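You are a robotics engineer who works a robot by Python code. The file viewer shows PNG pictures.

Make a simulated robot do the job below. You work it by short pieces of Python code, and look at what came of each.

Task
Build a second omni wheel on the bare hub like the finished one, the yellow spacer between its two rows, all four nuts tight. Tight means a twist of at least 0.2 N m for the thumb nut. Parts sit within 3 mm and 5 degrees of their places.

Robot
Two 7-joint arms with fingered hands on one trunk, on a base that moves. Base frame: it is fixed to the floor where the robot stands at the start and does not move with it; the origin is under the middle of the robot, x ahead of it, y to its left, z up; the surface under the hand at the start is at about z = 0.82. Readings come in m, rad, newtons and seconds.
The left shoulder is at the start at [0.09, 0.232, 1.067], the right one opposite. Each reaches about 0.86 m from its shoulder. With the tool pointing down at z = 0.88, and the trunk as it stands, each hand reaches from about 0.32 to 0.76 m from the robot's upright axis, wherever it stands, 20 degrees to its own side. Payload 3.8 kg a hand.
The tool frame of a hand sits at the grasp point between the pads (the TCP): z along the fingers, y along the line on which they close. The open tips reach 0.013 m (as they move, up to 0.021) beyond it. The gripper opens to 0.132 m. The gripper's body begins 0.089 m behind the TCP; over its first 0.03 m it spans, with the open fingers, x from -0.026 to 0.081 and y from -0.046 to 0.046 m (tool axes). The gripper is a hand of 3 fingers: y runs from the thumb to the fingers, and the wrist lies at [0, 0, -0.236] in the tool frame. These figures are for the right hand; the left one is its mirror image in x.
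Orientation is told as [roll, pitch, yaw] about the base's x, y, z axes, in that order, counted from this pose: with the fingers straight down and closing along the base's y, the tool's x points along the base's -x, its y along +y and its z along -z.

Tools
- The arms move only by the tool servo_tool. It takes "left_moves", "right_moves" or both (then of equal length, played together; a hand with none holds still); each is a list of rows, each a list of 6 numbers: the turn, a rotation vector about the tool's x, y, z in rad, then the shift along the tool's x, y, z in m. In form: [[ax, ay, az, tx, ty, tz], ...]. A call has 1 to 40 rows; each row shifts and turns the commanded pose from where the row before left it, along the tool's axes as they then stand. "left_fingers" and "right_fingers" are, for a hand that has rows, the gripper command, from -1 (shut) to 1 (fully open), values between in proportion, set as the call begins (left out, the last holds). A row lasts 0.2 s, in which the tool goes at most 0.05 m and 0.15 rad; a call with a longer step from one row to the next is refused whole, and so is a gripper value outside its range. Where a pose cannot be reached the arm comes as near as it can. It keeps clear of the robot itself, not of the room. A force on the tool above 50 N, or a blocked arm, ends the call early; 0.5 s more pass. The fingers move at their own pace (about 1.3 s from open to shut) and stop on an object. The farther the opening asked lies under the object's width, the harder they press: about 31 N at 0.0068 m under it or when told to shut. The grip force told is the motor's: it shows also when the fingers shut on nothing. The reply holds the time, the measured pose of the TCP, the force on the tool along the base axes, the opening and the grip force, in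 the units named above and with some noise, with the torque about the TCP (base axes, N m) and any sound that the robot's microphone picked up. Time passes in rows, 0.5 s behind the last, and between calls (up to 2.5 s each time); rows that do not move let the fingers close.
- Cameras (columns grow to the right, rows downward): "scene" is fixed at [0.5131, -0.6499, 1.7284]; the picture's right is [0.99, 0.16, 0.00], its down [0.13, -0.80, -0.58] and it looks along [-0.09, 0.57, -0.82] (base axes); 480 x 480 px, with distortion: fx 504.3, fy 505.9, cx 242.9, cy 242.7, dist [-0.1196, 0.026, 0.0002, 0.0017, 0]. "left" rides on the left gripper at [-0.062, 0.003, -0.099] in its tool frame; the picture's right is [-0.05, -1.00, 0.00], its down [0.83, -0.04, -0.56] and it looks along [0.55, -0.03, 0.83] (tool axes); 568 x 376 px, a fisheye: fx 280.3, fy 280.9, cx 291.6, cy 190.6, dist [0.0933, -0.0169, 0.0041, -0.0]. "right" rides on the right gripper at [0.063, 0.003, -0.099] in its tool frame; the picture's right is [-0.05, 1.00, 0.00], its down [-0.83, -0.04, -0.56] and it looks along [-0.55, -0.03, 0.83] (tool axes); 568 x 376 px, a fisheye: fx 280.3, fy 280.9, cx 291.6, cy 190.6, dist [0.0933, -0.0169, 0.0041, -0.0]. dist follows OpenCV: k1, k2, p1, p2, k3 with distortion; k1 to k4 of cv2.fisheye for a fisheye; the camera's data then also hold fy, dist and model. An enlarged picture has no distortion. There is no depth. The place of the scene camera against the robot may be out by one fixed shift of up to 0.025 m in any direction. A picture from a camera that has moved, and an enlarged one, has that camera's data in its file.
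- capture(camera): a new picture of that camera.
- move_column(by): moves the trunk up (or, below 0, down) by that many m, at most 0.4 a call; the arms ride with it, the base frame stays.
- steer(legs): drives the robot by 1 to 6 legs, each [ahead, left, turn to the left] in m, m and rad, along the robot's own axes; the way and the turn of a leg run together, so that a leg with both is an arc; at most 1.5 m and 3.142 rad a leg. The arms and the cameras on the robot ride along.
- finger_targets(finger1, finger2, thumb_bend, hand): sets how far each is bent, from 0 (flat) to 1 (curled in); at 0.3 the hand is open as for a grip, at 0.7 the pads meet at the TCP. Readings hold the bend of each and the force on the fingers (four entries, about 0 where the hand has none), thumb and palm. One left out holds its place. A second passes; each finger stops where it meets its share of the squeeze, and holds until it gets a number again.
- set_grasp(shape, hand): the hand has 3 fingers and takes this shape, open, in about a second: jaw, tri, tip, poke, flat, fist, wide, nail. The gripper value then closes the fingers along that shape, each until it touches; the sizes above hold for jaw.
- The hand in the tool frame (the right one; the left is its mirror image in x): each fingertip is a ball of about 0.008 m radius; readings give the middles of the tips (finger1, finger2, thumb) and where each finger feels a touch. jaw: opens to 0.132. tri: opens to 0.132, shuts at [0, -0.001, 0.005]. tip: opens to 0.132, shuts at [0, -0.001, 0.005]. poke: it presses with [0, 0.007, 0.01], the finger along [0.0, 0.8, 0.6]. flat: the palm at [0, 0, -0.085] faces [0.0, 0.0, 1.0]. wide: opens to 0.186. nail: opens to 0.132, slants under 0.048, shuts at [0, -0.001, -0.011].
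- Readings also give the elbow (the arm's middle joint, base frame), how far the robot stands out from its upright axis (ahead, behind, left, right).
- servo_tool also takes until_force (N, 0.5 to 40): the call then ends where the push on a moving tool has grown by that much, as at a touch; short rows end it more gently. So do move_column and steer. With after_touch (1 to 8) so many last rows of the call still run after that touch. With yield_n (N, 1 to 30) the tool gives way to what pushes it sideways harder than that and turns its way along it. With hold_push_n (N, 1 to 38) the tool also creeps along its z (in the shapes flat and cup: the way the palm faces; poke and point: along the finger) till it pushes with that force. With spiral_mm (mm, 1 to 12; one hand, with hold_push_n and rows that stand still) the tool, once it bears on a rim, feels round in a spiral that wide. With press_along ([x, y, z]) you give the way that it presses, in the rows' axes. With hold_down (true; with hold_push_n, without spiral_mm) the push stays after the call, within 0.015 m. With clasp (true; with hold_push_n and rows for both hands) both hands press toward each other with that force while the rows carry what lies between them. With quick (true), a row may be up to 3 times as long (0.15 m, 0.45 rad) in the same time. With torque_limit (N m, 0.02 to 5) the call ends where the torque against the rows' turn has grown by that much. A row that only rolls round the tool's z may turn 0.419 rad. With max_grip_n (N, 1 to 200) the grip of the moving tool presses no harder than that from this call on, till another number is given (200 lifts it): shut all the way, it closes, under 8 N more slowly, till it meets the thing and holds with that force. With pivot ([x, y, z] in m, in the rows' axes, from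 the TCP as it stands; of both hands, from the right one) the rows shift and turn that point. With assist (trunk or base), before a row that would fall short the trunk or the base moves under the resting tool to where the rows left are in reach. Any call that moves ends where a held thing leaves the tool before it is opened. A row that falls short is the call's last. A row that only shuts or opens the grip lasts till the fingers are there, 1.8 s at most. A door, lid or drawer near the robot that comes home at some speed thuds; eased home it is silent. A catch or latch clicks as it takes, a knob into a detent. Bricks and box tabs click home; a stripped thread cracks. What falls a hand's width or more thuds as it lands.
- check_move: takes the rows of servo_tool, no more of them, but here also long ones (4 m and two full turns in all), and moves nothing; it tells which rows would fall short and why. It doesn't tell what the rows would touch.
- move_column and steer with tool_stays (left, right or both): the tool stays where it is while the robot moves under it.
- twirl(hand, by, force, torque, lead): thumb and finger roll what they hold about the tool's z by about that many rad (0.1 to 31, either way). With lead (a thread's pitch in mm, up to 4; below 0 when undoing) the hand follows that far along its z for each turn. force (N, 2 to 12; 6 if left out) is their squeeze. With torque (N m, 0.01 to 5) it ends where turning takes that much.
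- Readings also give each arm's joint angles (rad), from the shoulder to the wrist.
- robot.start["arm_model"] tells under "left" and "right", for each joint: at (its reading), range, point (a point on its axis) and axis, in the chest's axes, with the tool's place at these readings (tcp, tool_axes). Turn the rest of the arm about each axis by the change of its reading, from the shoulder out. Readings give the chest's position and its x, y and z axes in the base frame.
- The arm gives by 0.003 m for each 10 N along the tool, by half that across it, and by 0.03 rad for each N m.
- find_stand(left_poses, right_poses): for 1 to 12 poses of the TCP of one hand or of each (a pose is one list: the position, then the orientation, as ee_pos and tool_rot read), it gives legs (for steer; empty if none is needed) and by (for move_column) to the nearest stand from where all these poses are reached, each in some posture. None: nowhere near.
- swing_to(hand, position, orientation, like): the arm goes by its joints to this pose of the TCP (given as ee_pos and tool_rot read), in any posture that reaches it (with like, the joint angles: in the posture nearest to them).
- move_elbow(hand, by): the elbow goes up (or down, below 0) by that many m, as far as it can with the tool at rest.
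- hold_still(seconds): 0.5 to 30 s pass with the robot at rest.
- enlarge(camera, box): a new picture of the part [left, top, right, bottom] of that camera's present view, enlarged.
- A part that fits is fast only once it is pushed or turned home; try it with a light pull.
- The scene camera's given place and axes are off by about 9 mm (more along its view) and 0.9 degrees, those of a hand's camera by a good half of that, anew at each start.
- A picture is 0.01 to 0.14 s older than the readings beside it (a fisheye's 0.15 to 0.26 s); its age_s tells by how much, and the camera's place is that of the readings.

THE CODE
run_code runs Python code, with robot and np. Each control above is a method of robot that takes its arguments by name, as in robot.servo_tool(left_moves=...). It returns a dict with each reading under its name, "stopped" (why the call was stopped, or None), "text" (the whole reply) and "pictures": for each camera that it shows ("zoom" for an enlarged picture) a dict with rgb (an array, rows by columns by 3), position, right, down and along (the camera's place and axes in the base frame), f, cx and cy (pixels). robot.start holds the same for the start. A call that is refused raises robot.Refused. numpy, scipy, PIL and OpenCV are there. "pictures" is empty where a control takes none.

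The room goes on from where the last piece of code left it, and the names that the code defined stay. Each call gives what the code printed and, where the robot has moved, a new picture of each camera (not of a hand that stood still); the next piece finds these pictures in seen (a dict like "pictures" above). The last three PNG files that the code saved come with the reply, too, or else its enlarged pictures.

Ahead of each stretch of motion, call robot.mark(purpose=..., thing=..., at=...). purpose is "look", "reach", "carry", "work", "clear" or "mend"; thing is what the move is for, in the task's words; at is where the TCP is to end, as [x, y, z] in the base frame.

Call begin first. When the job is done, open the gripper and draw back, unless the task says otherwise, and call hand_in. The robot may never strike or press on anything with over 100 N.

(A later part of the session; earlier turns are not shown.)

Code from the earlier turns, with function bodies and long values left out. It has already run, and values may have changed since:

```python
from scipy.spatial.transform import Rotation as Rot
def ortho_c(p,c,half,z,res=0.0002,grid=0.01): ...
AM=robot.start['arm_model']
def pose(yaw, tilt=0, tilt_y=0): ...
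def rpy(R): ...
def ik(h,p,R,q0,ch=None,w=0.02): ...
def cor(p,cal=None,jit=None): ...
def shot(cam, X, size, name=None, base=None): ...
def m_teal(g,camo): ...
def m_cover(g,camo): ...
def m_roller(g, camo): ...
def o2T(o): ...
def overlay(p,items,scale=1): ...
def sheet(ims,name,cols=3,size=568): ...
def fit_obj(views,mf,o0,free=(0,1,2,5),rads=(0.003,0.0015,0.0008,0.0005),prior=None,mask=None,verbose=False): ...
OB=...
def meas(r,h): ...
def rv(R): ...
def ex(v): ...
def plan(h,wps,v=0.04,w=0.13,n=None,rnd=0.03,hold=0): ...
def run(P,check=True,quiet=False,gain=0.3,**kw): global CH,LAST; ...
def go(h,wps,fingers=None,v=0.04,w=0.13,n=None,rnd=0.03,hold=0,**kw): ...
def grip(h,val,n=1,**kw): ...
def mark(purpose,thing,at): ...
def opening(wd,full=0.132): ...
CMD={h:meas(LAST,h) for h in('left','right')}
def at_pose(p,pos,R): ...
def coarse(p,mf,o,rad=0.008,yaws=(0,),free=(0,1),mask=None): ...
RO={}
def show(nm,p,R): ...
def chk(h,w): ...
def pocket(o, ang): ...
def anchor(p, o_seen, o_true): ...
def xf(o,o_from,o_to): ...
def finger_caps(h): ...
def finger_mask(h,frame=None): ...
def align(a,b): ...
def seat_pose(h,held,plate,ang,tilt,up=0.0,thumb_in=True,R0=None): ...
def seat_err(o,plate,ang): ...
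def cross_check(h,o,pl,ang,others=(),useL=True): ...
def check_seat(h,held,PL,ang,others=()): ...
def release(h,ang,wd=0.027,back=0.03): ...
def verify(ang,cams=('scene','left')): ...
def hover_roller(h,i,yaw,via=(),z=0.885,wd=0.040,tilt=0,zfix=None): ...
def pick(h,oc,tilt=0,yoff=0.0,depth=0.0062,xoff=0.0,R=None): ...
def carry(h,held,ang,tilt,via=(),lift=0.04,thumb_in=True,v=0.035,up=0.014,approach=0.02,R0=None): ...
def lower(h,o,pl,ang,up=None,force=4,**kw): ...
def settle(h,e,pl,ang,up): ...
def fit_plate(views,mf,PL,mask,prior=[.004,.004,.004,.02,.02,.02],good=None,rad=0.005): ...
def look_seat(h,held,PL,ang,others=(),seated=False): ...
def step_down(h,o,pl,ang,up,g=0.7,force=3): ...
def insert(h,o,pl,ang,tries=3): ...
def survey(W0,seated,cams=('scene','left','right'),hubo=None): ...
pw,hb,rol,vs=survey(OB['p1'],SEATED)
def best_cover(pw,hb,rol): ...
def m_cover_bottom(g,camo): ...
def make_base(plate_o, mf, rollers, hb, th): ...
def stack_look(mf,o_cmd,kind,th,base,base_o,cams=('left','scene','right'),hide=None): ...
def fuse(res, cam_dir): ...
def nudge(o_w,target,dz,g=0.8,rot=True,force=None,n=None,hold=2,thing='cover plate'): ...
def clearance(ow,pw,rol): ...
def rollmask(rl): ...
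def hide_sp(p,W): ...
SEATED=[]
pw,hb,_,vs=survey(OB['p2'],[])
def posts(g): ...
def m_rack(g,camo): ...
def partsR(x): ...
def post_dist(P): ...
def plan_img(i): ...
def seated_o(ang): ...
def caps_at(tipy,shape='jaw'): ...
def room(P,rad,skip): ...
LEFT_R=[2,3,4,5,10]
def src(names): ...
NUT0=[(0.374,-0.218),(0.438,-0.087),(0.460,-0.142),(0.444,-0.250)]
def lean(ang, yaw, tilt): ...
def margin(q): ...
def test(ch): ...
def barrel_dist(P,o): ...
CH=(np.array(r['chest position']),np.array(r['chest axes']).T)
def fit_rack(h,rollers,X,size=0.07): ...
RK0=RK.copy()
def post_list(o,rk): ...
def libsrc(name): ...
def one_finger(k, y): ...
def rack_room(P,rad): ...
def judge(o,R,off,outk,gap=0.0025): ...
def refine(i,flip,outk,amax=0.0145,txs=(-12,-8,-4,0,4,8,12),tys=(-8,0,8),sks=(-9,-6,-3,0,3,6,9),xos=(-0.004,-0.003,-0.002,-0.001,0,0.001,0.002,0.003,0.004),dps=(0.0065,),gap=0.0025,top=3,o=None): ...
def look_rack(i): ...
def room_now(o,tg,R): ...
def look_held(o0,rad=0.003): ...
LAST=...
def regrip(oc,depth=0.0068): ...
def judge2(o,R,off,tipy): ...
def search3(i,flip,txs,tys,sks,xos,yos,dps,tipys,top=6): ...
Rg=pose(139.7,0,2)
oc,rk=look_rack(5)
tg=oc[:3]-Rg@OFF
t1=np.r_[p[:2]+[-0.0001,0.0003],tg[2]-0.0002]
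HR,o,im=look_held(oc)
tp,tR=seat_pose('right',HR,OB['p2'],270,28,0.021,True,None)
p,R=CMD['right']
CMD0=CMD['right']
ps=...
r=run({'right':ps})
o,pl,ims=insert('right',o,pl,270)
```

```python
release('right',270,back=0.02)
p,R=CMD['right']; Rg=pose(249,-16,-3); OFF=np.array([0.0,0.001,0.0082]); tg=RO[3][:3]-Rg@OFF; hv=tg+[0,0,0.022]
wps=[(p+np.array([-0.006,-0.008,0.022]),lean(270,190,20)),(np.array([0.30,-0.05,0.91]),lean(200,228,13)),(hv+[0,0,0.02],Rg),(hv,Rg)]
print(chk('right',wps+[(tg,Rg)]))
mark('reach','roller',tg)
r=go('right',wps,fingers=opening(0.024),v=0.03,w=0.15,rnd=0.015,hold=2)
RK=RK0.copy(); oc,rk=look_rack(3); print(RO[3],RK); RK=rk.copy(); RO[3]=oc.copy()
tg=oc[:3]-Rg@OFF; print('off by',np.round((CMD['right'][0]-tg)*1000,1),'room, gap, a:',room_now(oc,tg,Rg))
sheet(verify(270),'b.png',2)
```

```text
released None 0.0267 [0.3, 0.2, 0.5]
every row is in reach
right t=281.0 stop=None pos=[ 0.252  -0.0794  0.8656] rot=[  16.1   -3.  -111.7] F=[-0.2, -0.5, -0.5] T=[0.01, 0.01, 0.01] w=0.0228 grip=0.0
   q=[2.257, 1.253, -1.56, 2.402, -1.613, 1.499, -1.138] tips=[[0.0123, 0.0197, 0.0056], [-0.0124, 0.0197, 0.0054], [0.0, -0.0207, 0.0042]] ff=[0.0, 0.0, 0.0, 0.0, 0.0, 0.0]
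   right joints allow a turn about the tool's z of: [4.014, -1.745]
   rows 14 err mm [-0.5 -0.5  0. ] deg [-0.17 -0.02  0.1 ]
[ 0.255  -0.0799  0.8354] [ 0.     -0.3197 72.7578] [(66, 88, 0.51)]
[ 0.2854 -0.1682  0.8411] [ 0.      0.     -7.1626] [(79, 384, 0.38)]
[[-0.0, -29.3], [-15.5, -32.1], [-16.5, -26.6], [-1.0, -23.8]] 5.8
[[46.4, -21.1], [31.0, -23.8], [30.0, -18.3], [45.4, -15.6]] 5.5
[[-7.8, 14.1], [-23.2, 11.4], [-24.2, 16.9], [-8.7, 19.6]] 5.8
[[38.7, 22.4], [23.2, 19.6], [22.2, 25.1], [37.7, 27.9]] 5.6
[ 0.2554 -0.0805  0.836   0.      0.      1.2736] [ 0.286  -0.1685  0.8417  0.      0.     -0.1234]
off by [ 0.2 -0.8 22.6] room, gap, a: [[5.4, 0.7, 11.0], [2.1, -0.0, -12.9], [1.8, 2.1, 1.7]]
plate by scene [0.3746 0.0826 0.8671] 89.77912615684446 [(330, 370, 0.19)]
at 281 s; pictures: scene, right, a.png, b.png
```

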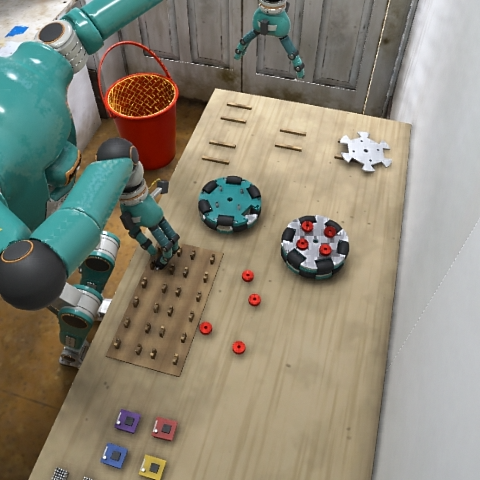

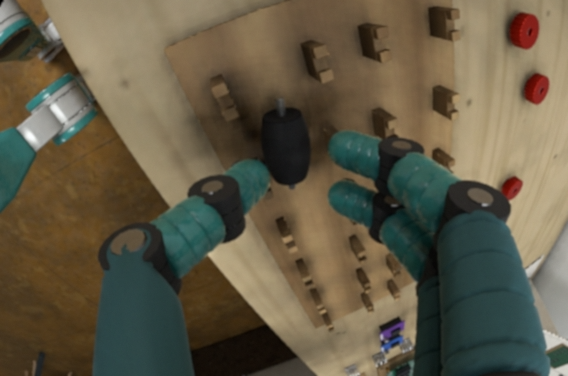

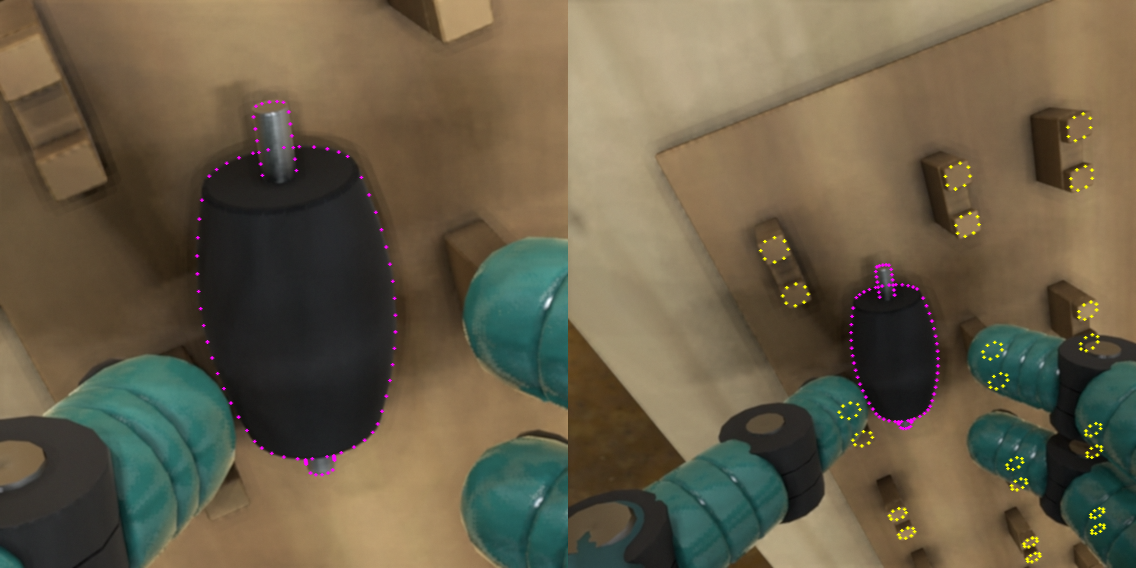

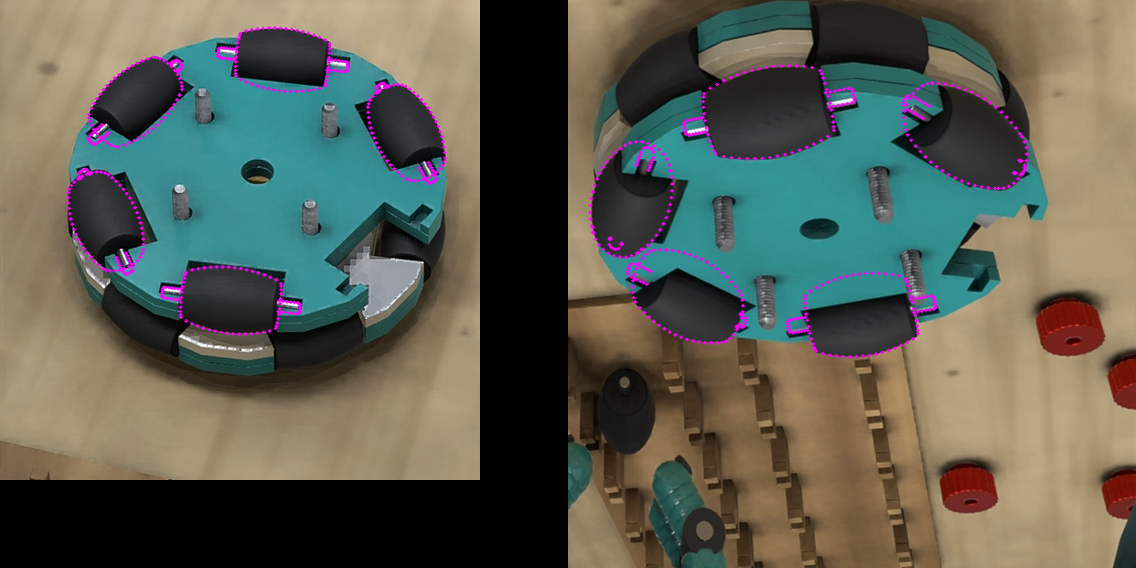

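```python
OB['p2'][:2]=[0.3746,0.0826]; OB['p2'][5]=np.radians(89.78); SEATED[:]=[seated_o(a) for a in(90,30,150,210,270)]
OFF=np.array([0.0,0.0005,0.0079]); tg=oc[:3]-Rg@OFF
p,R=CMD['right']; t1=np.r_[p[:2]+0.8*(tg[:2]-p[:2]),tg[2]+0.012]
mark('reach','roller',tg)
r=run({'right':[(t1+[0,0,dz],Rg) for dz in(0.007,0.003,0.001,0,0,0)]},gain=0,quiet=True); print(r['right_contact_force'],r['right_finger forces'])
oc,rk=look_rack(3); RK=rk.copy(); RO[3]=oc.copy()
tg=oc[:3]-Rg@OFF; print('off by',np.round((CMD['right'][0]-tg)*1000,1),'room, gap, a:',room_now(oc,tg,Rg),room_now(oc,np.r_[CMD['right'][0][:2],tg[2]],Rg))
```

```text
[-0.6, -0.1, -0.8] [0.1, 0.0, 0.0, 0.1, 0.1, 0.0]
[ 0.2551 -0.0809  0.8362] [ 0.      0.8003 72.5569] [(65, 88, 0.55)]
[ 0.2855 -0.169   0.8424] [ 0.      0.     -7.1296] [(82, 384, 0.35)]
[[0.1, -29.3], [-15.4, -32.1], [-16.4, -26.6], [-0.9, -23.8]] 6.1
[[46.5, -20.8], [31.0, -23.6], [30.0, -18.1], [45.5, -15.3]] 6.8
[[-7.8, 14.2], [-23.3, 11.3], [-24.3, 16.8], [-8.8, 19.7]] 6.0
[[38.6, 22.6], [23.1, 19.8], [22.1, 25.3], [37.6, 28.1]] 6.7
off by [-0.1  0.9 11.1] room, gap, a: [[5.0, 1.2, 10.9], [1.3, 0.4, -13.0], [1.2, 1.6, 1.6]] [[5.9, 1.0, 11.7], [1.6, -0.2, -12.2], [1.2, 2.0, 2.4]]
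at 282 s; pictures: scene, right, a.png
```

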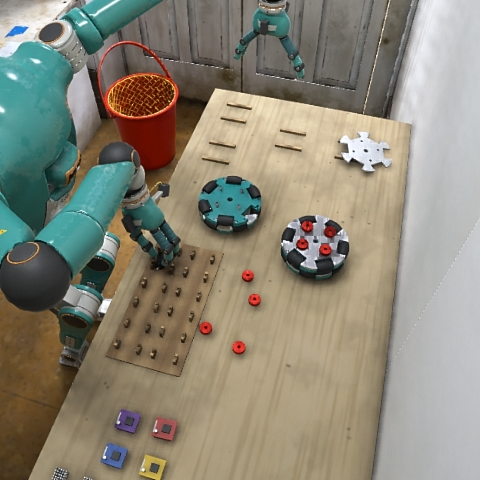

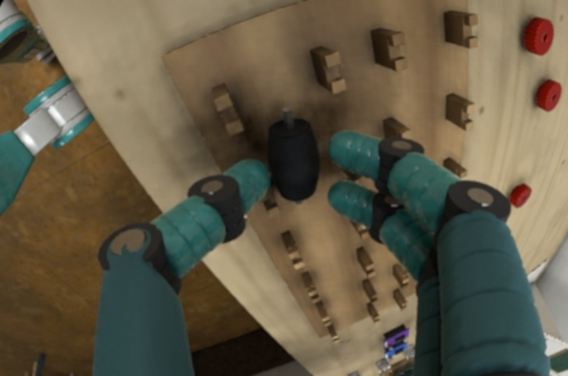

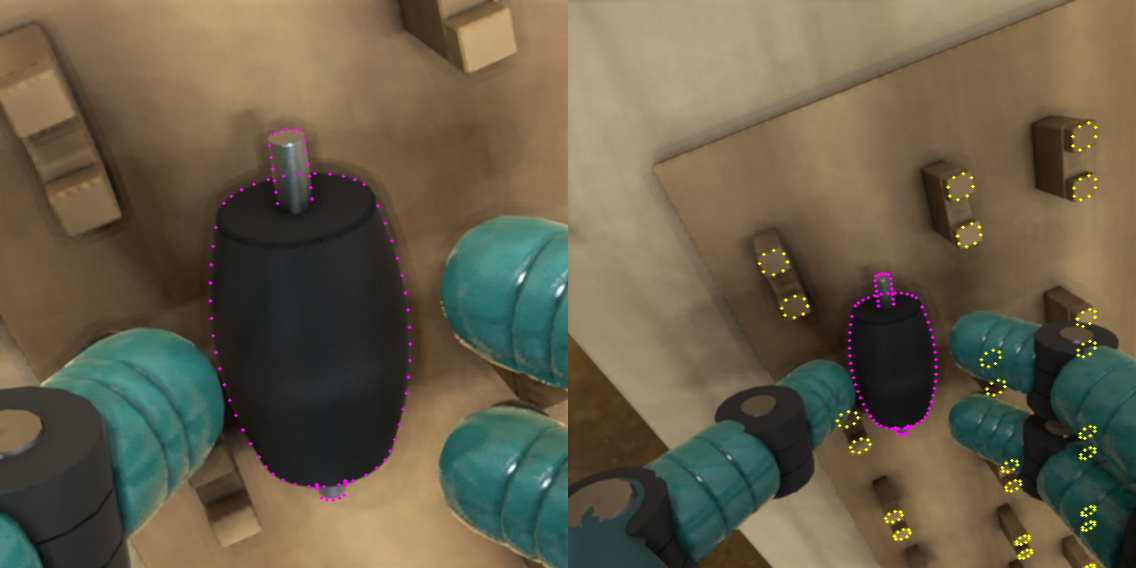

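```python
p,R=CMD['right']; t1=np.r_[p[:2]+[0.0002,-0.0003],tg[2]]
mark('reach','roller',t1)
r=run({'right':[(t1+[0,0,dz],Rg) for dz in(0.0075,0.004,0.0015,0.0003,0)]},gain=0,until_force=2.5,quiet=True); print(r['stopped'],r['right_ee_pos'],r['right_contact_force'],r['right_finger forces'])
if not r['stopped']:
    r=grip('right',opening(0.012),n=3,max_grip_n=8,quiet=True); print('width',r['right_width'],r['right_finger forces'],r['right_contact_force'],r['right_fingertips'])
HR,o,im=look_held(oc); sheet([im],'a.png',1)
```

```text
stopped in row 5 (right hand): the force on the tool changed by as much as was asked; the commanded pose now lies on the row's line, as far along as the tool got [0.2537, -0.0792, 0.8451] [0.1, -0.7, 1.2] [0.0, 0.0, 0.0, 0.1, 0.3, 0.0]
held [-0.01  0.22  8.86] [-3.73 -3.06] [(56, 88, 0.47)]
at 284 s; pictures: scene, right, a.png
```

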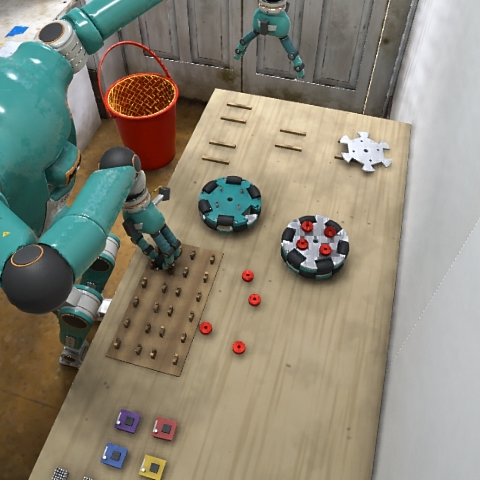

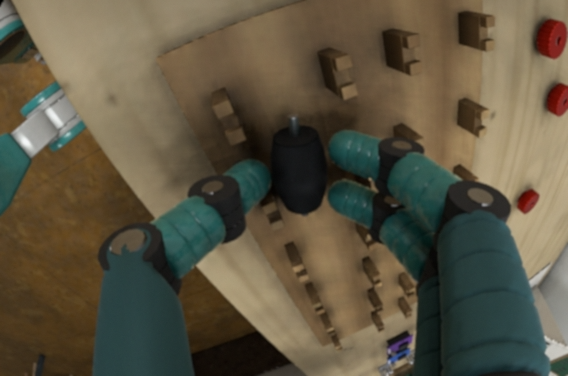

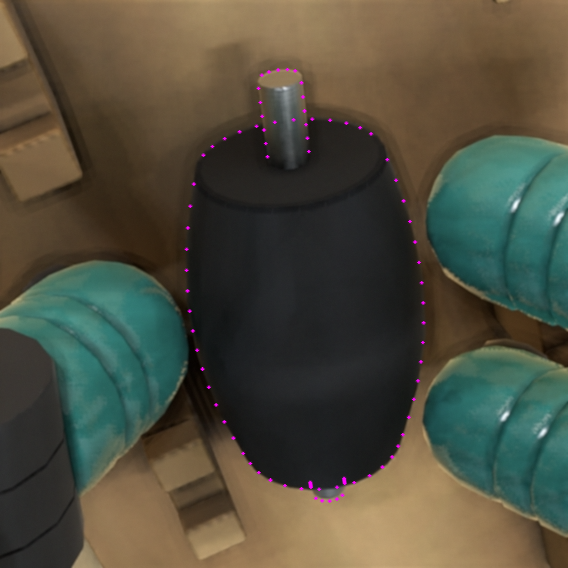

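```python
p,R=CMD['right']; th_=p+R@np.array(LAST['right_fingertips'][2]); R2=pose(249,-13.8,-3); p2=th_-R2@np.array(LAST['right_fingertips'][2])+[0,0,0.0001]
rk2=RK.copy(); rk2[:3]+=o[:3]-oc[:3]; RK=rk2
print(room_now(o,p,R),room_now(o,p2,R2),np.round(R2.T@(o[:3]-p2)*1000,2))
mark('reach','roller',p2)
r=run({'right':[((p+p2)/2,ex(rv(R2@R.T)/2)@R),(p2,R2)]},gain=0,until_force=2.5,quiet=True); print(r['stopped'],r['right_ee_pos'],r['right_contact_force'],r['right_finger forces'])
r=grip('right',opening(0.012),n=3,max_grip_n=8,quiet=True); print('width',r['right_width'],r['right_finger forces'],r['right_contact_force'],r['right_fingertips'])
HR,o,im=look_held(o); sheet([im],'a.png',1)
```

```text
[[5.2, 1.6, 10.9], [1.6, 0.8, -13.0], [2.3, 1.5, 1.6]] [[4.8, 1.4, 10.8], [0.8, 0.5, -13.1], [2.4, 1.5, 1.6]] [-0.    0.36  8.19]
None [0.2534, -0.079, 0.8451] [0.8, -0.5, 1.1] [0.0, 0.0, 0.0, 0.1, 0.0, 0.0]
width 0.0179 [3.2, 3.1, 0.1, 0.1, 6.5, 0.1] [0.6, 1.2, -0.1] [[0.0131, 0.016, 0.005], [-0.012, 0.0162, 0.0052], [-0.0001, -0.0171, 0.0044]]
held [0.14 0.05 7.44] [-3.42 -3.81] [(43, 88, 0.59)]
at 286 s; pictures: scene, right, a.png
```

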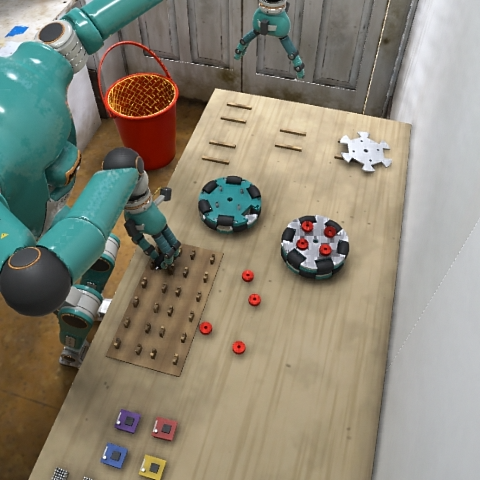

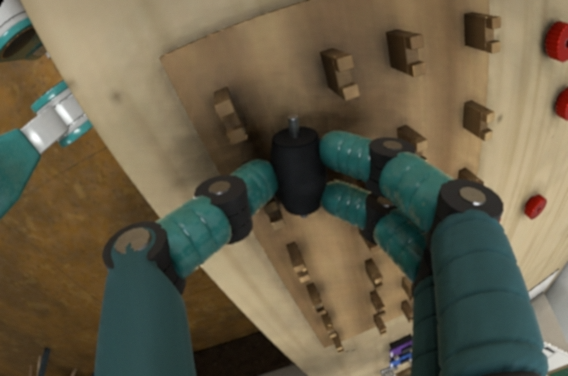

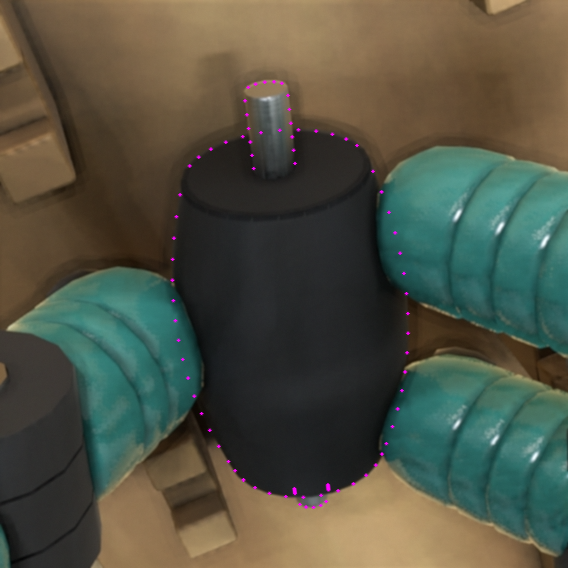

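```python
ANG_=330; LEFT_R.remove(3)
tp,tR=seat_pose('right',HR,OB['p2'],330,28,0.021,True,None); p,R=CMD['right']
mark('carry','roller',tp)
ps=[(p+[0.0002,0,dz],R) for dz in(0.002,0.006,0.013)]
CMD0=CMD['right']; CMD['right']=ps[-1]
ps+=plan('right',[(p+[0,0,0.045],R),(np.array([0.36,-0.015,0.925]),lean(330,242,12)),(tp+[0,0,0.02],tR),(tp,tR)],v=0.035,w=0.13,rnd=0.02,hold=2); CMD['right']=CMD0
r=run({'right':ps})
o,pl,ims=look_seat('right',HR,OB['p2'].copy(),330,SEATED); sheet(ims,'a.png',2)
```

```text
right t=289.3 stop=None pos=[0.4295 0.0509 0.8927] rot=[ -28.1   -4.7 -121.5] F=[0.6, 0.6, 0.2] T=[0.0, 0.02, 0.03] w=0.0178 grip=8.0
   q=[2.171, 0.454, -1.461, 0.469, -1.0, 1.908, -2.014] tips=[[0.0131, 0.016, 0.005], [-0.012, 0.0162, 0.0052], [-0.0001, -0.0171, 0.0044]] ff=[3.1, 3.0, 0.1, 0.1, 6.1, 0.0]
   right joints allow a turn about the tool's z of: [5.061, -0.873]
   rows 15 err mm [-0.2 -0.   0.7] deg [ 0.33  0.01 -0.03]
roller [(43, 88, 0.44)] in tool [0.45 0.4  7.56] plate [0.3754 0.0829 0.8688] [ 0.1   0.14 89.73] [(187, 370, 0.43), (39, 370, 0.27)]
radial, axial, up mm; yaw, pitch deg: [-0.36 -0.38 19.17  0.01 -0.25]  if unshifted [-0.61 -0.66 19.47 -0.04  0.25]
at 289 s; pictures: scene, right, a.png
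```

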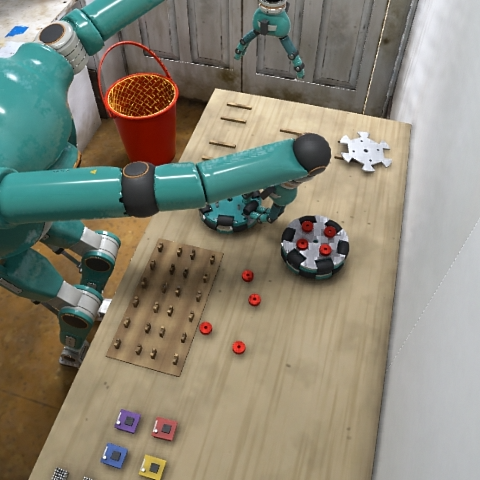

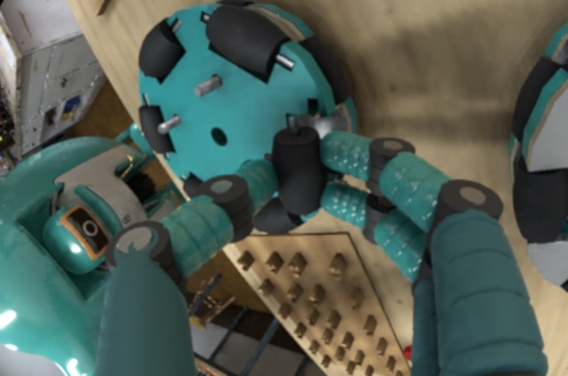

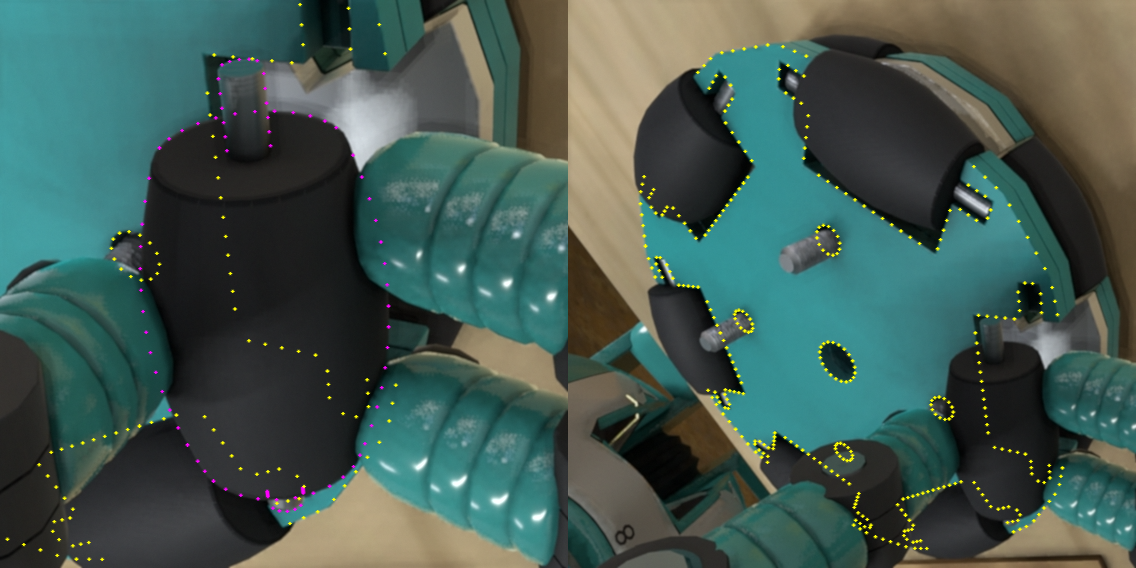

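```python
o,pl,ims=insert('right',o,pl,330)
sheet(ims[-2:],'a.png',2)
```

```text
down None [0.7, 0.3, 0.1] [3.1, 3.1, 0.0, 0.0, 6.2, 0.1]
roller [(45, 88, 0.57)] in tool [0.53 0.43 7.47] plate [0.3745 0.0817 0.8682] [ 0.2   0.1  89.81] [(167, 370, 0.4), (40, 370, 0.33)]
radial, axial, up mm; yaw, pitch deg: [ 0.07  1.37 13.43  0.23  0.01]  if unshifted [ 0.    1.28 13.37  0.09 -0.24]
down None [-0.3, -0.6, -0.6] [3.3, 2.9, 0.0, 0.0, 5.9, 0.0]
roller [(43, 88, 0.54)] in tool [0.74 0.48 7.74] plate [0.3746 0.081  0.868 ] [ 0.21  0.07 89.81] [(186, 370, 0.46), (47, 370, 0.32)]
radial, axial, up mm; yaw, pitch deg: [-0.49  0.92 11.87  1.66  2.49]  if unshifted [-0.4   0.74 12.14  0.23 -0.01]
down None [0.3, -0.5, 0.8] [3.2, 3.1, 0.0, 0.1, 6.2, 0.0]
roller [(44, 88, 0.5)] in tool [0.79 0.46 7.82] plate [0.3752 0.0808 0.8674] [ 0.37  0.29 90.31] [(180, 370, 0.52), (46, 370, 0.31)]
radial, axial, up mm; yaw, pitch deg: [-0.76 -0.41 12.31  0.61  0.28]  if unshifted [-0.7  -0.45 12.38  0.49  0.28]
down None [1.3, -0.4, 0.4] [3.5, 3.9, 0.0, 0.0, 6.7, 0.0]
roller [(27, 88, 0.24)] in tool [0.61 0.47 8.18] plate [0.3754 0.0815 0.8675] [ 0.64  0.37 89.84] [(196, 370, 0.5), (61, 370, 0.36)]
radial, axial, up mm; yaw, pitch deg: [-0.24 -0.58  0.51 -0.62 -1.16]  if unshifted [-0.08 -0.36  0.81  0.15  0.49]
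at 295 s; pictures: scene, right, a.png
```

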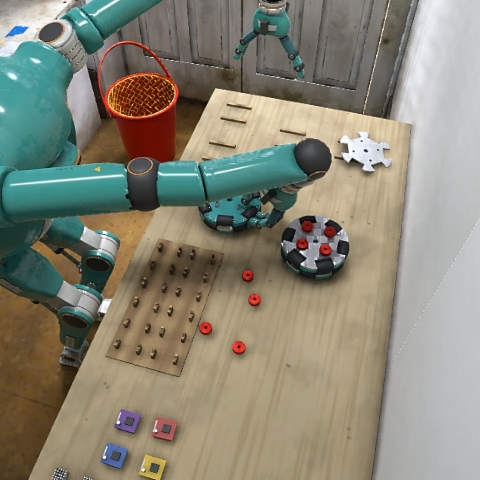

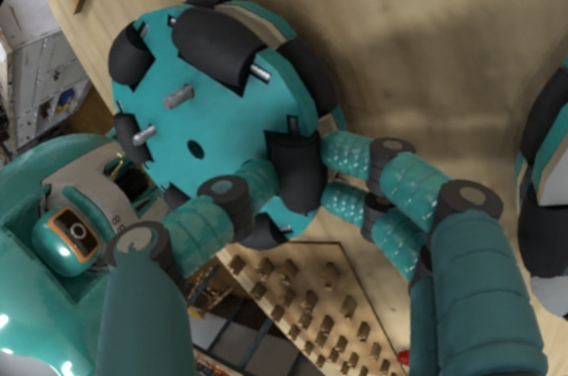

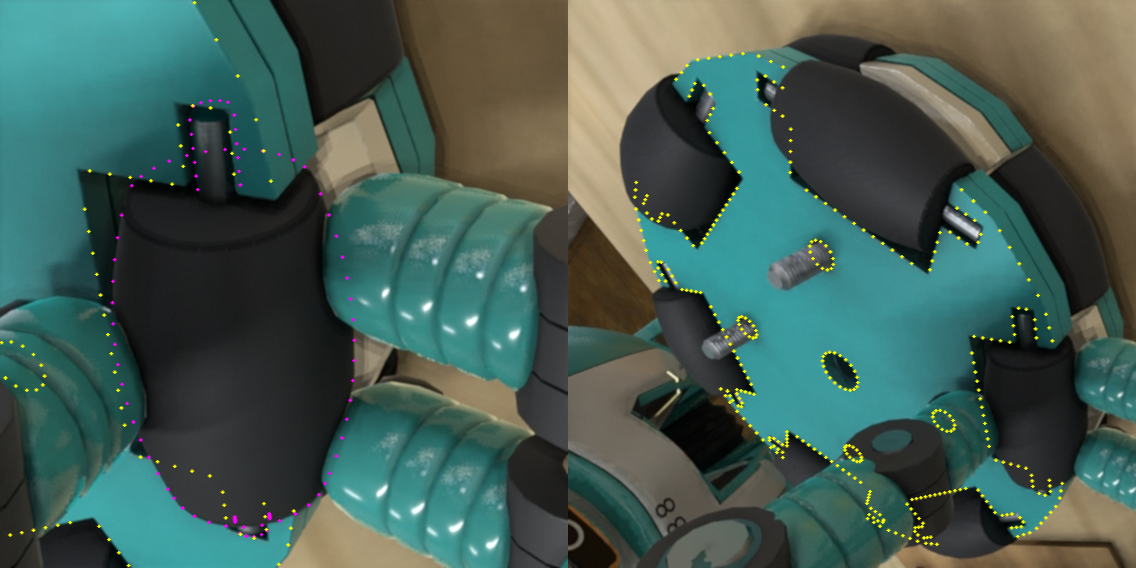

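```python
c0,Rc0=CH; print(LAST['robot x, y, heading'],LAST['left_joint angles'],OB['c2'],OB.get('c1'))
qL=np.array(LAST['left_joint angles'])
def marg(h,q): rg=np.array(AM[h]['range']); return np.minimum(q-rg[:,0],rg[:,1]-q)
cc,Rc2=o2T(OB['c2']); nrm=Rc2[:,2]; Rp=align(np.array([0,0,1.]),nrm)@pose(4.9); print(nrm,np.degrees(rpy(Rp)))
def test2(dx,dy=0):
    ch=(c0+[dx,dy,0],Rc0); out=[]
    T=[('left','c2',cc,Rp,qL+[0,0,0,0,0,0,1.0]),('left','c2u',cc+[0,0,0.06],Rp,qL+[0,0,0,0,0,0,1.0]),('left','put',np.array([0.3745,0.0825,0.872]),pose(29.8),qL),('left','putu',np.array([0.3745,0.0825,0.93]),pose(29.8),qL)]
    T+=[('right','n%d'%k,np.r_[n,0.835],pose(100),[2.3,1.4,-1.7,2.0,-1.3,1.4,0.5]) for k,n in enumerate(NUT0)]
    T+=[('right','s%d'%k,np.array([0.3745+a*0.024,0.0825+b*0.024,0.888]),pose(120),[2.5,0.9,-1.7,1.9,-1.2,1.4,0.5]) for k,(a,b) in enumerate(((1,1),(-1,1),(-1,-1),(1,-1)))]
    for h,nm,p_,R_,q0 in T:
        q,e=ik(h,p_,R_,q0,ch); m=marg(h,q); out.append('%s:%s%.2f(j%d)'%(nm,'' if e<5e-4 else 'X',m.min(),m.argmin()+1))
    return ' '.join(out)
for dx in(0.11,0.13,0.15,0.17,0.19): print(round(-0.156+dx,3),test2(dx))
```

```text
[-0.1564, 0.0925, -0.006] [2.185, 1.332, -1.314, 1.349, -1.349, 1.815, 0.155] [0.686  0.3264 0.8325 0.1025 0.0338 1.1334] [ 0.496   0.3539  0.8331  0.0001 -0.0004  1.2705]
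[ 0.1069 -0.0129  0.9942] [1.2675 6.0531 4.967 ]
-0.046 c2:X0.06(j4) c2u:X0.03(j4) put:0.47(j6) putu:0.39(j6) n0:0.33(j4) n1:0.56(j4) n2:0.64(j4) n3:0.63(j4) s0:0.49(j1) s1:0.45(j1) s2:0.45(j4) s3:0.49(j1)
-0.026 c2:X0.32(j4) c2u:X0.26(j6) put:0.48(j6) putu:0.40(j6) n0:0.25(j4) n1:0.48(j4) n2:0.55(j4) n3:0.55(j4) s0:0.47(j1) s1:0.43(j1) s2:0.39(j4) s3:0.48(j1)
-0.006 c2:X0.16(j4) c2u:X0.16(j4) put:0.49(j6) putu:0.42(j6) n0:0.18(j4) n1:0.40(j4) n2:0.47(j4) n3:0.47(j4) s0:0.45(j1) s1:0.41(j1) s2:0.33(j4) s3:0.46(j1)
0.014 c2:0.33(j6) c2u:0.23(j6) put:0.43(j4) putu:0.43(j6) n0:0.11(j4) n1:0.32(j4) n2:0.39(j4) n3:0.40(j4) s0:0.43(j1) s1:0.39(j4) s2:0.27(j4) s3:0.41(j4)
0.034 c2:0.34(j6) c2u:0.24(j6) put:0.37(j4) putu:0.42(j4) n0:0.04(j4) n1:0.25(j4) n2:0.31(j4) n3:0.32(j4) s0:0.42(j1) s1:0.34(j4) s2:0.21(j4) s3:0.35(j4)
at 295 s; pictures: none, as the robot has not moved
```

```python
release('right',330,back=0.02)
p,R=CMD['right']; tg=np.array([0.395,-0.115,0.92]); mark('clear','roller',tg)
r=go('right',[(p+np.array([-0.002,-0.003,0.03]),lean(330,232,18)),(np.array([0.415,-0.03,0.935]),pose(165)),(tg,pose(95))],v=0.035,w=0.15,rnd=0.02)
mark('reach','cover plate',CMD['left'][0]+[0.173,0,0])
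r=robot.steer(legs=[[0.173,0,0]],tool_stays='right'); LAST=r; print(r['stopped'],r['robot x, y, heading'],r['right_ee_pos'],r['right_joint angles'],r['left_ee_pos'])
for h in('left','right'): CMD[h]=meas(r,h)
CH=(np.array(r['chest position']),np.array(r['chest axes']).T)
pw,hb,rol,vs=survey(OB['p2'],SEATED)
sheet([overlay(v,[(m_teal,pw,(255,255,0))]+[(m_roller,x[2]) for x in rol]) for v in vs],'a.png',3)
```

```text
Traceback (most recent call last):
  File "code149", line 1, in <module>
    release('right',330,back=0.02)
    ~~~~~~~^^^^^^^^^^^^^^^^^^^^^^^
  File "code52", line 9, in release
    r=run({h:ps},**{h+'_fingers':opening(wd)},quiet=True); print('released',r['stopped'],r[h+'_width'],r[h+'_contact_force'])
RuntimeError: right hand would fall short: row 3, 4 (row 3: joint 6 at its end (1 is at the shoulder); short by 0.007 m and 0.0 rad; no clear posture reaches the last pose from here; it does with the base 0.1 m ahead and 0.0 to the left; it does with the tool turned by [0.052, -0.244, -0.07] rad about the base axes; with assist the robot looks for a place from which the rows are in reach)
right fingertips at the last pose, as now bent (base frame): [[0.453, 0.049, 0.881], [0.441, 0.029, 0.883], [0.424, 0.055, 0.899]]
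at 295 s; pictures: scene
```

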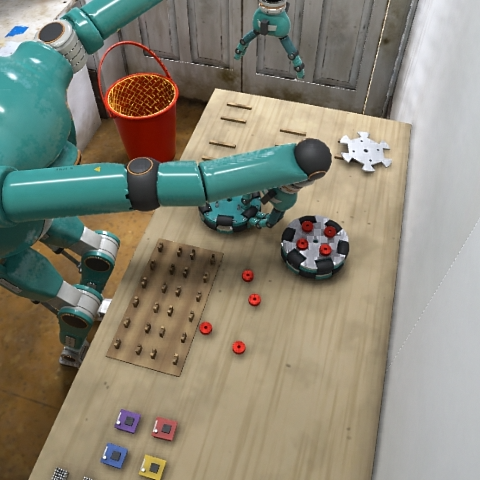

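```python
p,R=CMD['right']; c,d,n=pocket(pl,330)
def upr(deg): return Rot.from_rotvec(-np.cross(n,d)*np.radians(deg)).as_matrix()@R
tg=np.array([0.395,-0.115,0.92]); mark('clear','roller',tg)
ps=[(p,R),(p,R),(p+d*0.0008+[0,0,0.004],upr(1)),(p+d*0.0015+[0,0,0.011],upr(3)),(p+d*0.001+[0,0,0.022],upr(6))]
CMD0=CMD['right']; CMD['right']=ps[-1]
ps+=plan('right',[(p+np.array([-0.002,-0.004,0.045]),lean(330,230,13)),(np.array([0.415,-0.03,0.935]),pose(165)),(tg,pose(95))],v=0.035,w=0.15,rnd=0.02); CMD['right']=CMD0
r=run({'right':ps},right_fingers=opening(0.028)); SEATED.append(seated_o(330))
mark('reach','cover plate',CMD['left'][0]+[0.173,0,0])
r=robot.steer(legs=[[0.173,0,0]],tool_stays='right'); LAST=r; print(r['stopped'],r['robot x, y, heading'],r['right_ee_pos'],r['right_joint angles'],r['left_ee_pos'])
for h in('left','right'): CMD[h]=meas(r,h)
CH=(np.array(r['chest position']),np.array(r['chest axes']).T)
pw,hb,rol,vs=survey(OB['p2'],SEATED)
sheet([overlay(v,[(m_teal,pw,(255,255,0))]+[(m_roller,x[2]) for x in rol]) for v in vs],'a.png',3)
```

```text
right t=301.0 stop=None pos=[ 0.3921 -0.1157  0.9188] rot=[-0.3 -0.3 94.5] F=[-0.1, 0.0, 0.2] T=[-0.02, 0.01, 0.0] w=0.0270 grip=0.1
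   q=[2.283, 1.225, -1.59, 1.639, -1.251, 1.51, 0.796] tips=[[0.0128, 0.0221, 0.006], [-0.0119, 0.0223, 0.0064], [-0.0001, -0.0233, 0.0036]] ff=[0.1, 0.1, 0.0, 0.0, 0.0, 0.0]
   right joints allow a turn about the tool's z of: [2.269, -3.84]
   rows 25 err mm [-2.9 -0.7 -1.2] deg [ 0.37 -0.31 -0.46]
None [0.0127, 0.0913, -0.003] [0.3906, -0.1168, 0.9189] [2.386, 1.532, -1.571, 2.332, -1.201, 1.456, 1.187] [0.5931, 0.4178, 0.9921]
scene [(135, 370, 0.32)]
left [(262, 370, 0.23)]
right [(260, 370, 0.45)]
90 [-0.73 -0.18  0.02 -0.18 -0.1 ] [2, 48, 24]
30 [-0.38 -0.6   0.09 -0.11  0.87] [32, 44, 27]
150 [-0.35 -0.25  0.14 -0.26  0.1 ] [9, 37, 25]
-150 [-0.54 -0.85  0.1  -0.73 -0.26] [0, 27, 35]
-90 [-0.65 -0.22  0.04  0.02 -0.09] [8, 25, 44]
-30 [-0.28 -0.67  0.13  0.2  -0.09] [42, 37, 39]
plate [0.3738 0.0826 0.8671] 89.39737724478714 studs [0.3741 0.0823 0.8338] -0.2335413522130976 [(61, 120, 0.26), (109, 120, 0.15), (120, 120, 0.16)]
at 305 s; pictures: scene, right, left, a.png
```

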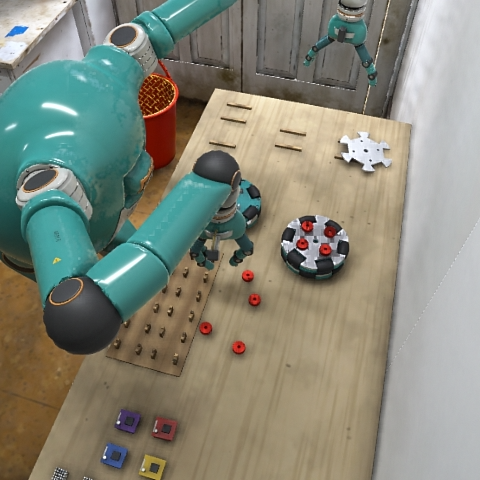

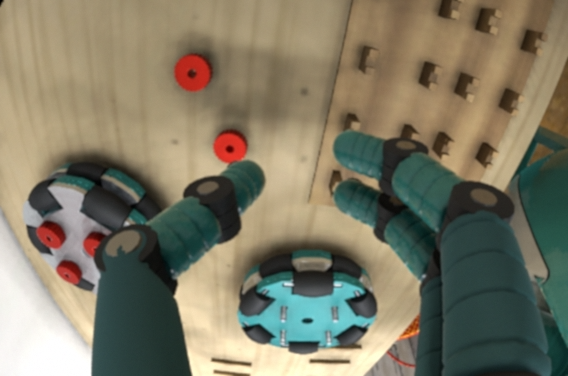

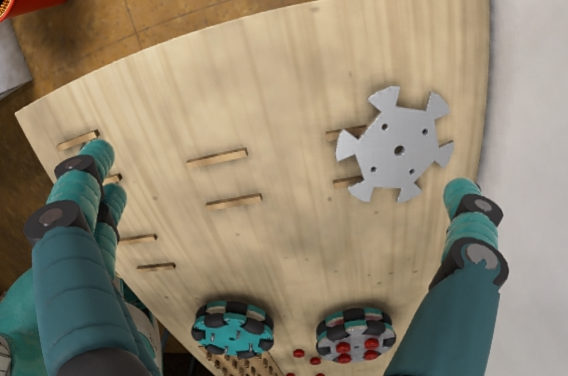

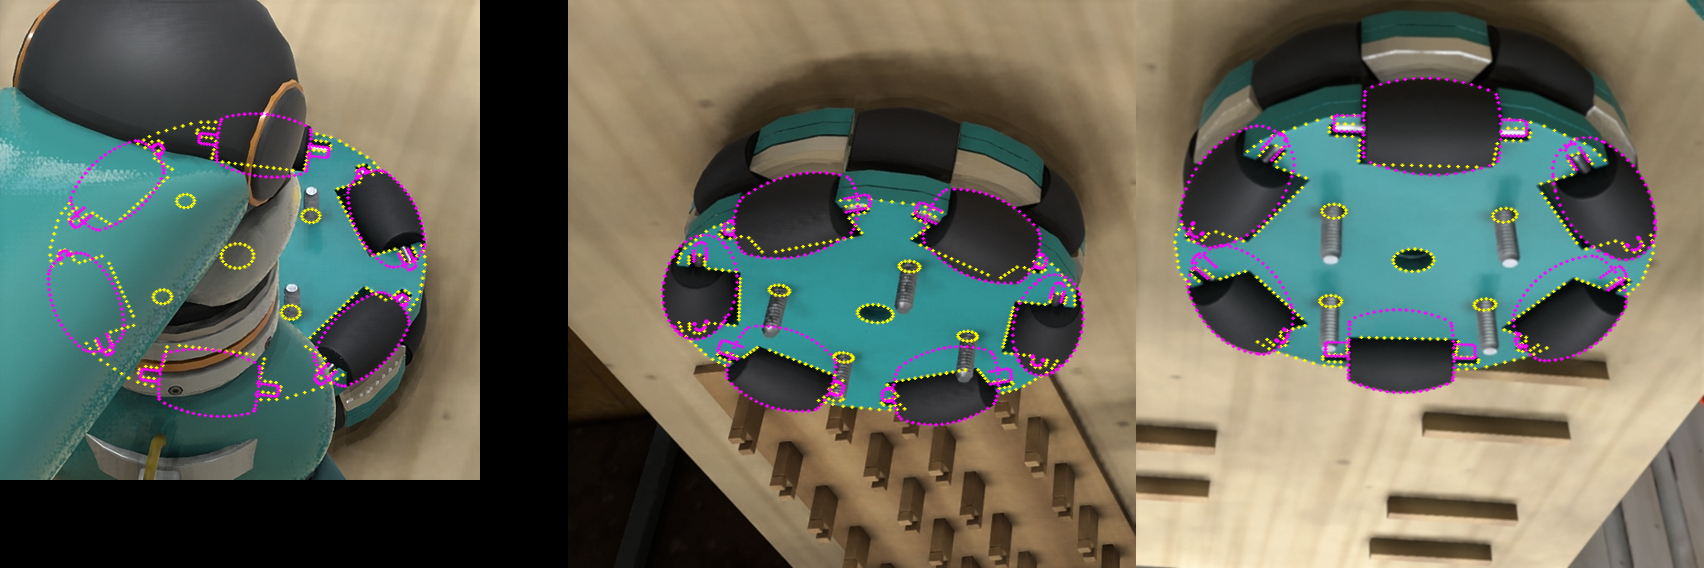

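```python
OB['p2']=pw.copy(); SEATED[:]=[seated_o(a) for a in(90,30,150,210,270,330)]
pw,hb,rol,vs=survey(OB['p2'],SEATED,cams=('left','right'))
TG=best_cover(pw,hb,rol); print(TG,np.degrees(TG[5]),clearance(TG,pw,rol))
fmL=finger_mask('left'); q=at_pose(shot('left',OB['c2'][:3],0.08),*CMD['left'])
oc2,i=fit_obj([q],m_cover,coarse(q,m_cover,OB['c2'],0.006,mask=fmL),range(6),rads=(0.002,0.001,0.0006,0.0004),prior=[.004,.004,.002,.02,.02,.03],mask=fmL,verbose=True)
s=cor(shot('scene',OB['c2'][:3],0.1))
sheet([overlay(q,[(m_cover,oc2)]),overlay(s,[(m_cover,OB['c2'])])],'a.png',2)
print(oc2,OB['c2'],LAST['left_fingertips'],LAST['left_width'],LAST['left_shape'])
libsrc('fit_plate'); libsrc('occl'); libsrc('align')
```

```text
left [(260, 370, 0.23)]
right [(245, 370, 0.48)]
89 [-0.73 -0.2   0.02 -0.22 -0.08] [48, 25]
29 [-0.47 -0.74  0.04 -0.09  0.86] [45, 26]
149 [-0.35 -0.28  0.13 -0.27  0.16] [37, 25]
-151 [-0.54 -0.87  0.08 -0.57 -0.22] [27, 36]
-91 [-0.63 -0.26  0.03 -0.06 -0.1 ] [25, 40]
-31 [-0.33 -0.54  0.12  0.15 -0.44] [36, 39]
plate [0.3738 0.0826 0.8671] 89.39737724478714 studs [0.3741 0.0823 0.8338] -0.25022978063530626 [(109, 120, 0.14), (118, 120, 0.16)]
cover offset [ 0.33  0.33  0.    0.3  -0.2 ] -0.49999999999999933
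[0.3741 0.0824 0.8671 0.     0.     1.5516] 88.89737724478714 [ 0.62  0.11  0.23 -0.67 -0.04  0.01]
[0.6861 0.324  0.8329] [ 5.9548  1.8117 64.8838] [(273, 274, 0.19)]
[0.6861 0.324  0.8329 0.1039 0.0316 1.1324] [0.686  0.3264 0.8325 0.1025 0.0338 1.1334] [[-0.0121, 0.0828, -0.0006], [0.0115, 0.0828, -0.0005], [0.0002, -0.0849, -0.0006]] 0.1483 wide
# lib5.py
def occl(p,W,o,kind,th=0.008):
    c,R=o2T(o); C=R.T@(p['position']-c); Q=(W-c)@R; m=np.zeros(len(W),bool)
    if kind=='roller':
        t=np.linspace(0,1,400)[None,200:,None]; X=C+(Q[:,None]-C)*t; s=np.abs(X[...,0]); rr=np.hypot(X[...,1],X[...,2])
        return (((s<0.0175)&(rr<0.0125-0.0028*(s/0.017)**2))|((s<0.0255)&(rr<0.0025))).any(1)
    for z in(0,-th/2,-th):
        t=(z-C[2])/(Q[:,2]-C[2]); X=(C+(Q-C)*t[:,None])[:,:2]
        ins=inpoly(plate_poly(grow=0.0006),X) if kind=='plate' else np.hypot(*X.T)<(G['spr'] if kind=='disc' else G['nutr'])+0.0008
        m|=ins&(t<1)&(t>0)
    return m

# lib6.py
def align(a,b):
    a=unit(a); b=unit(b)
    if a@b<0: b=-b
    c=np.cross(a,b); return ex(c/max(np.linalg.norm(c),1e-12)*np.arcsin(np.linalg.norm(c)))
at 305 s; pictures: a.png
```

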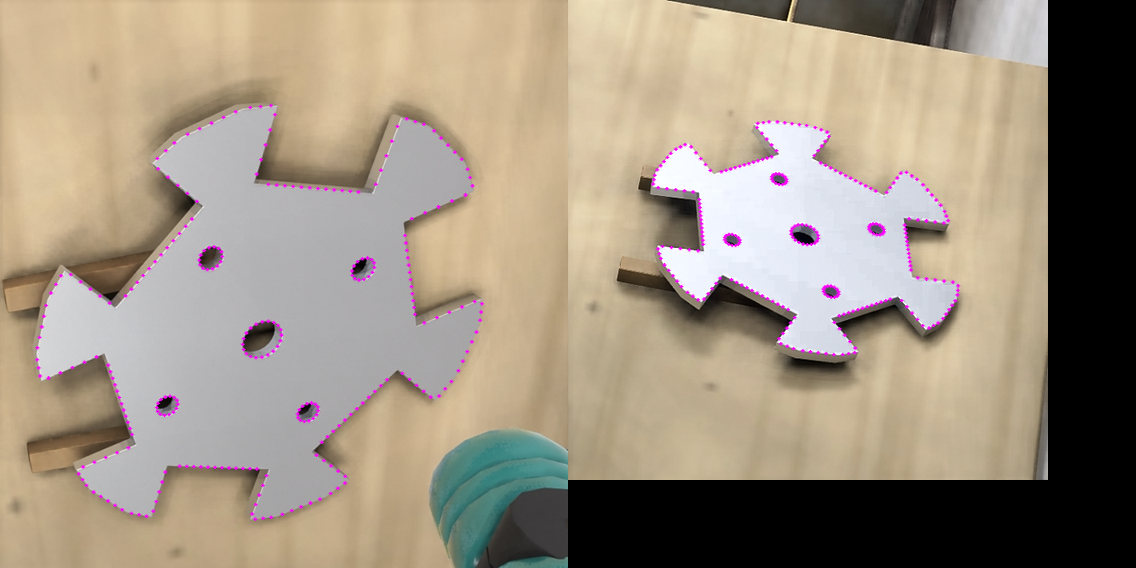

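```python
s=cor(shot('scene',[0.76,0.3,0.82],0.2)); l=at_pose(shot('left',[0.76,0.3,0.82],0.2),*CMD['left'])
A=ortho_c(s,(0.74,0.30),0.2,0.82,res=0.0007,grid=0.02); B=ortho_c(l,(0.74,0.30),0.2,0.82,res=0.0007,grid=0.02)
sheet([A,B,s['rgb'],l['rgb']],'a.png',2,size=572)
```

```text
at 305 s; pictures: a.png
```

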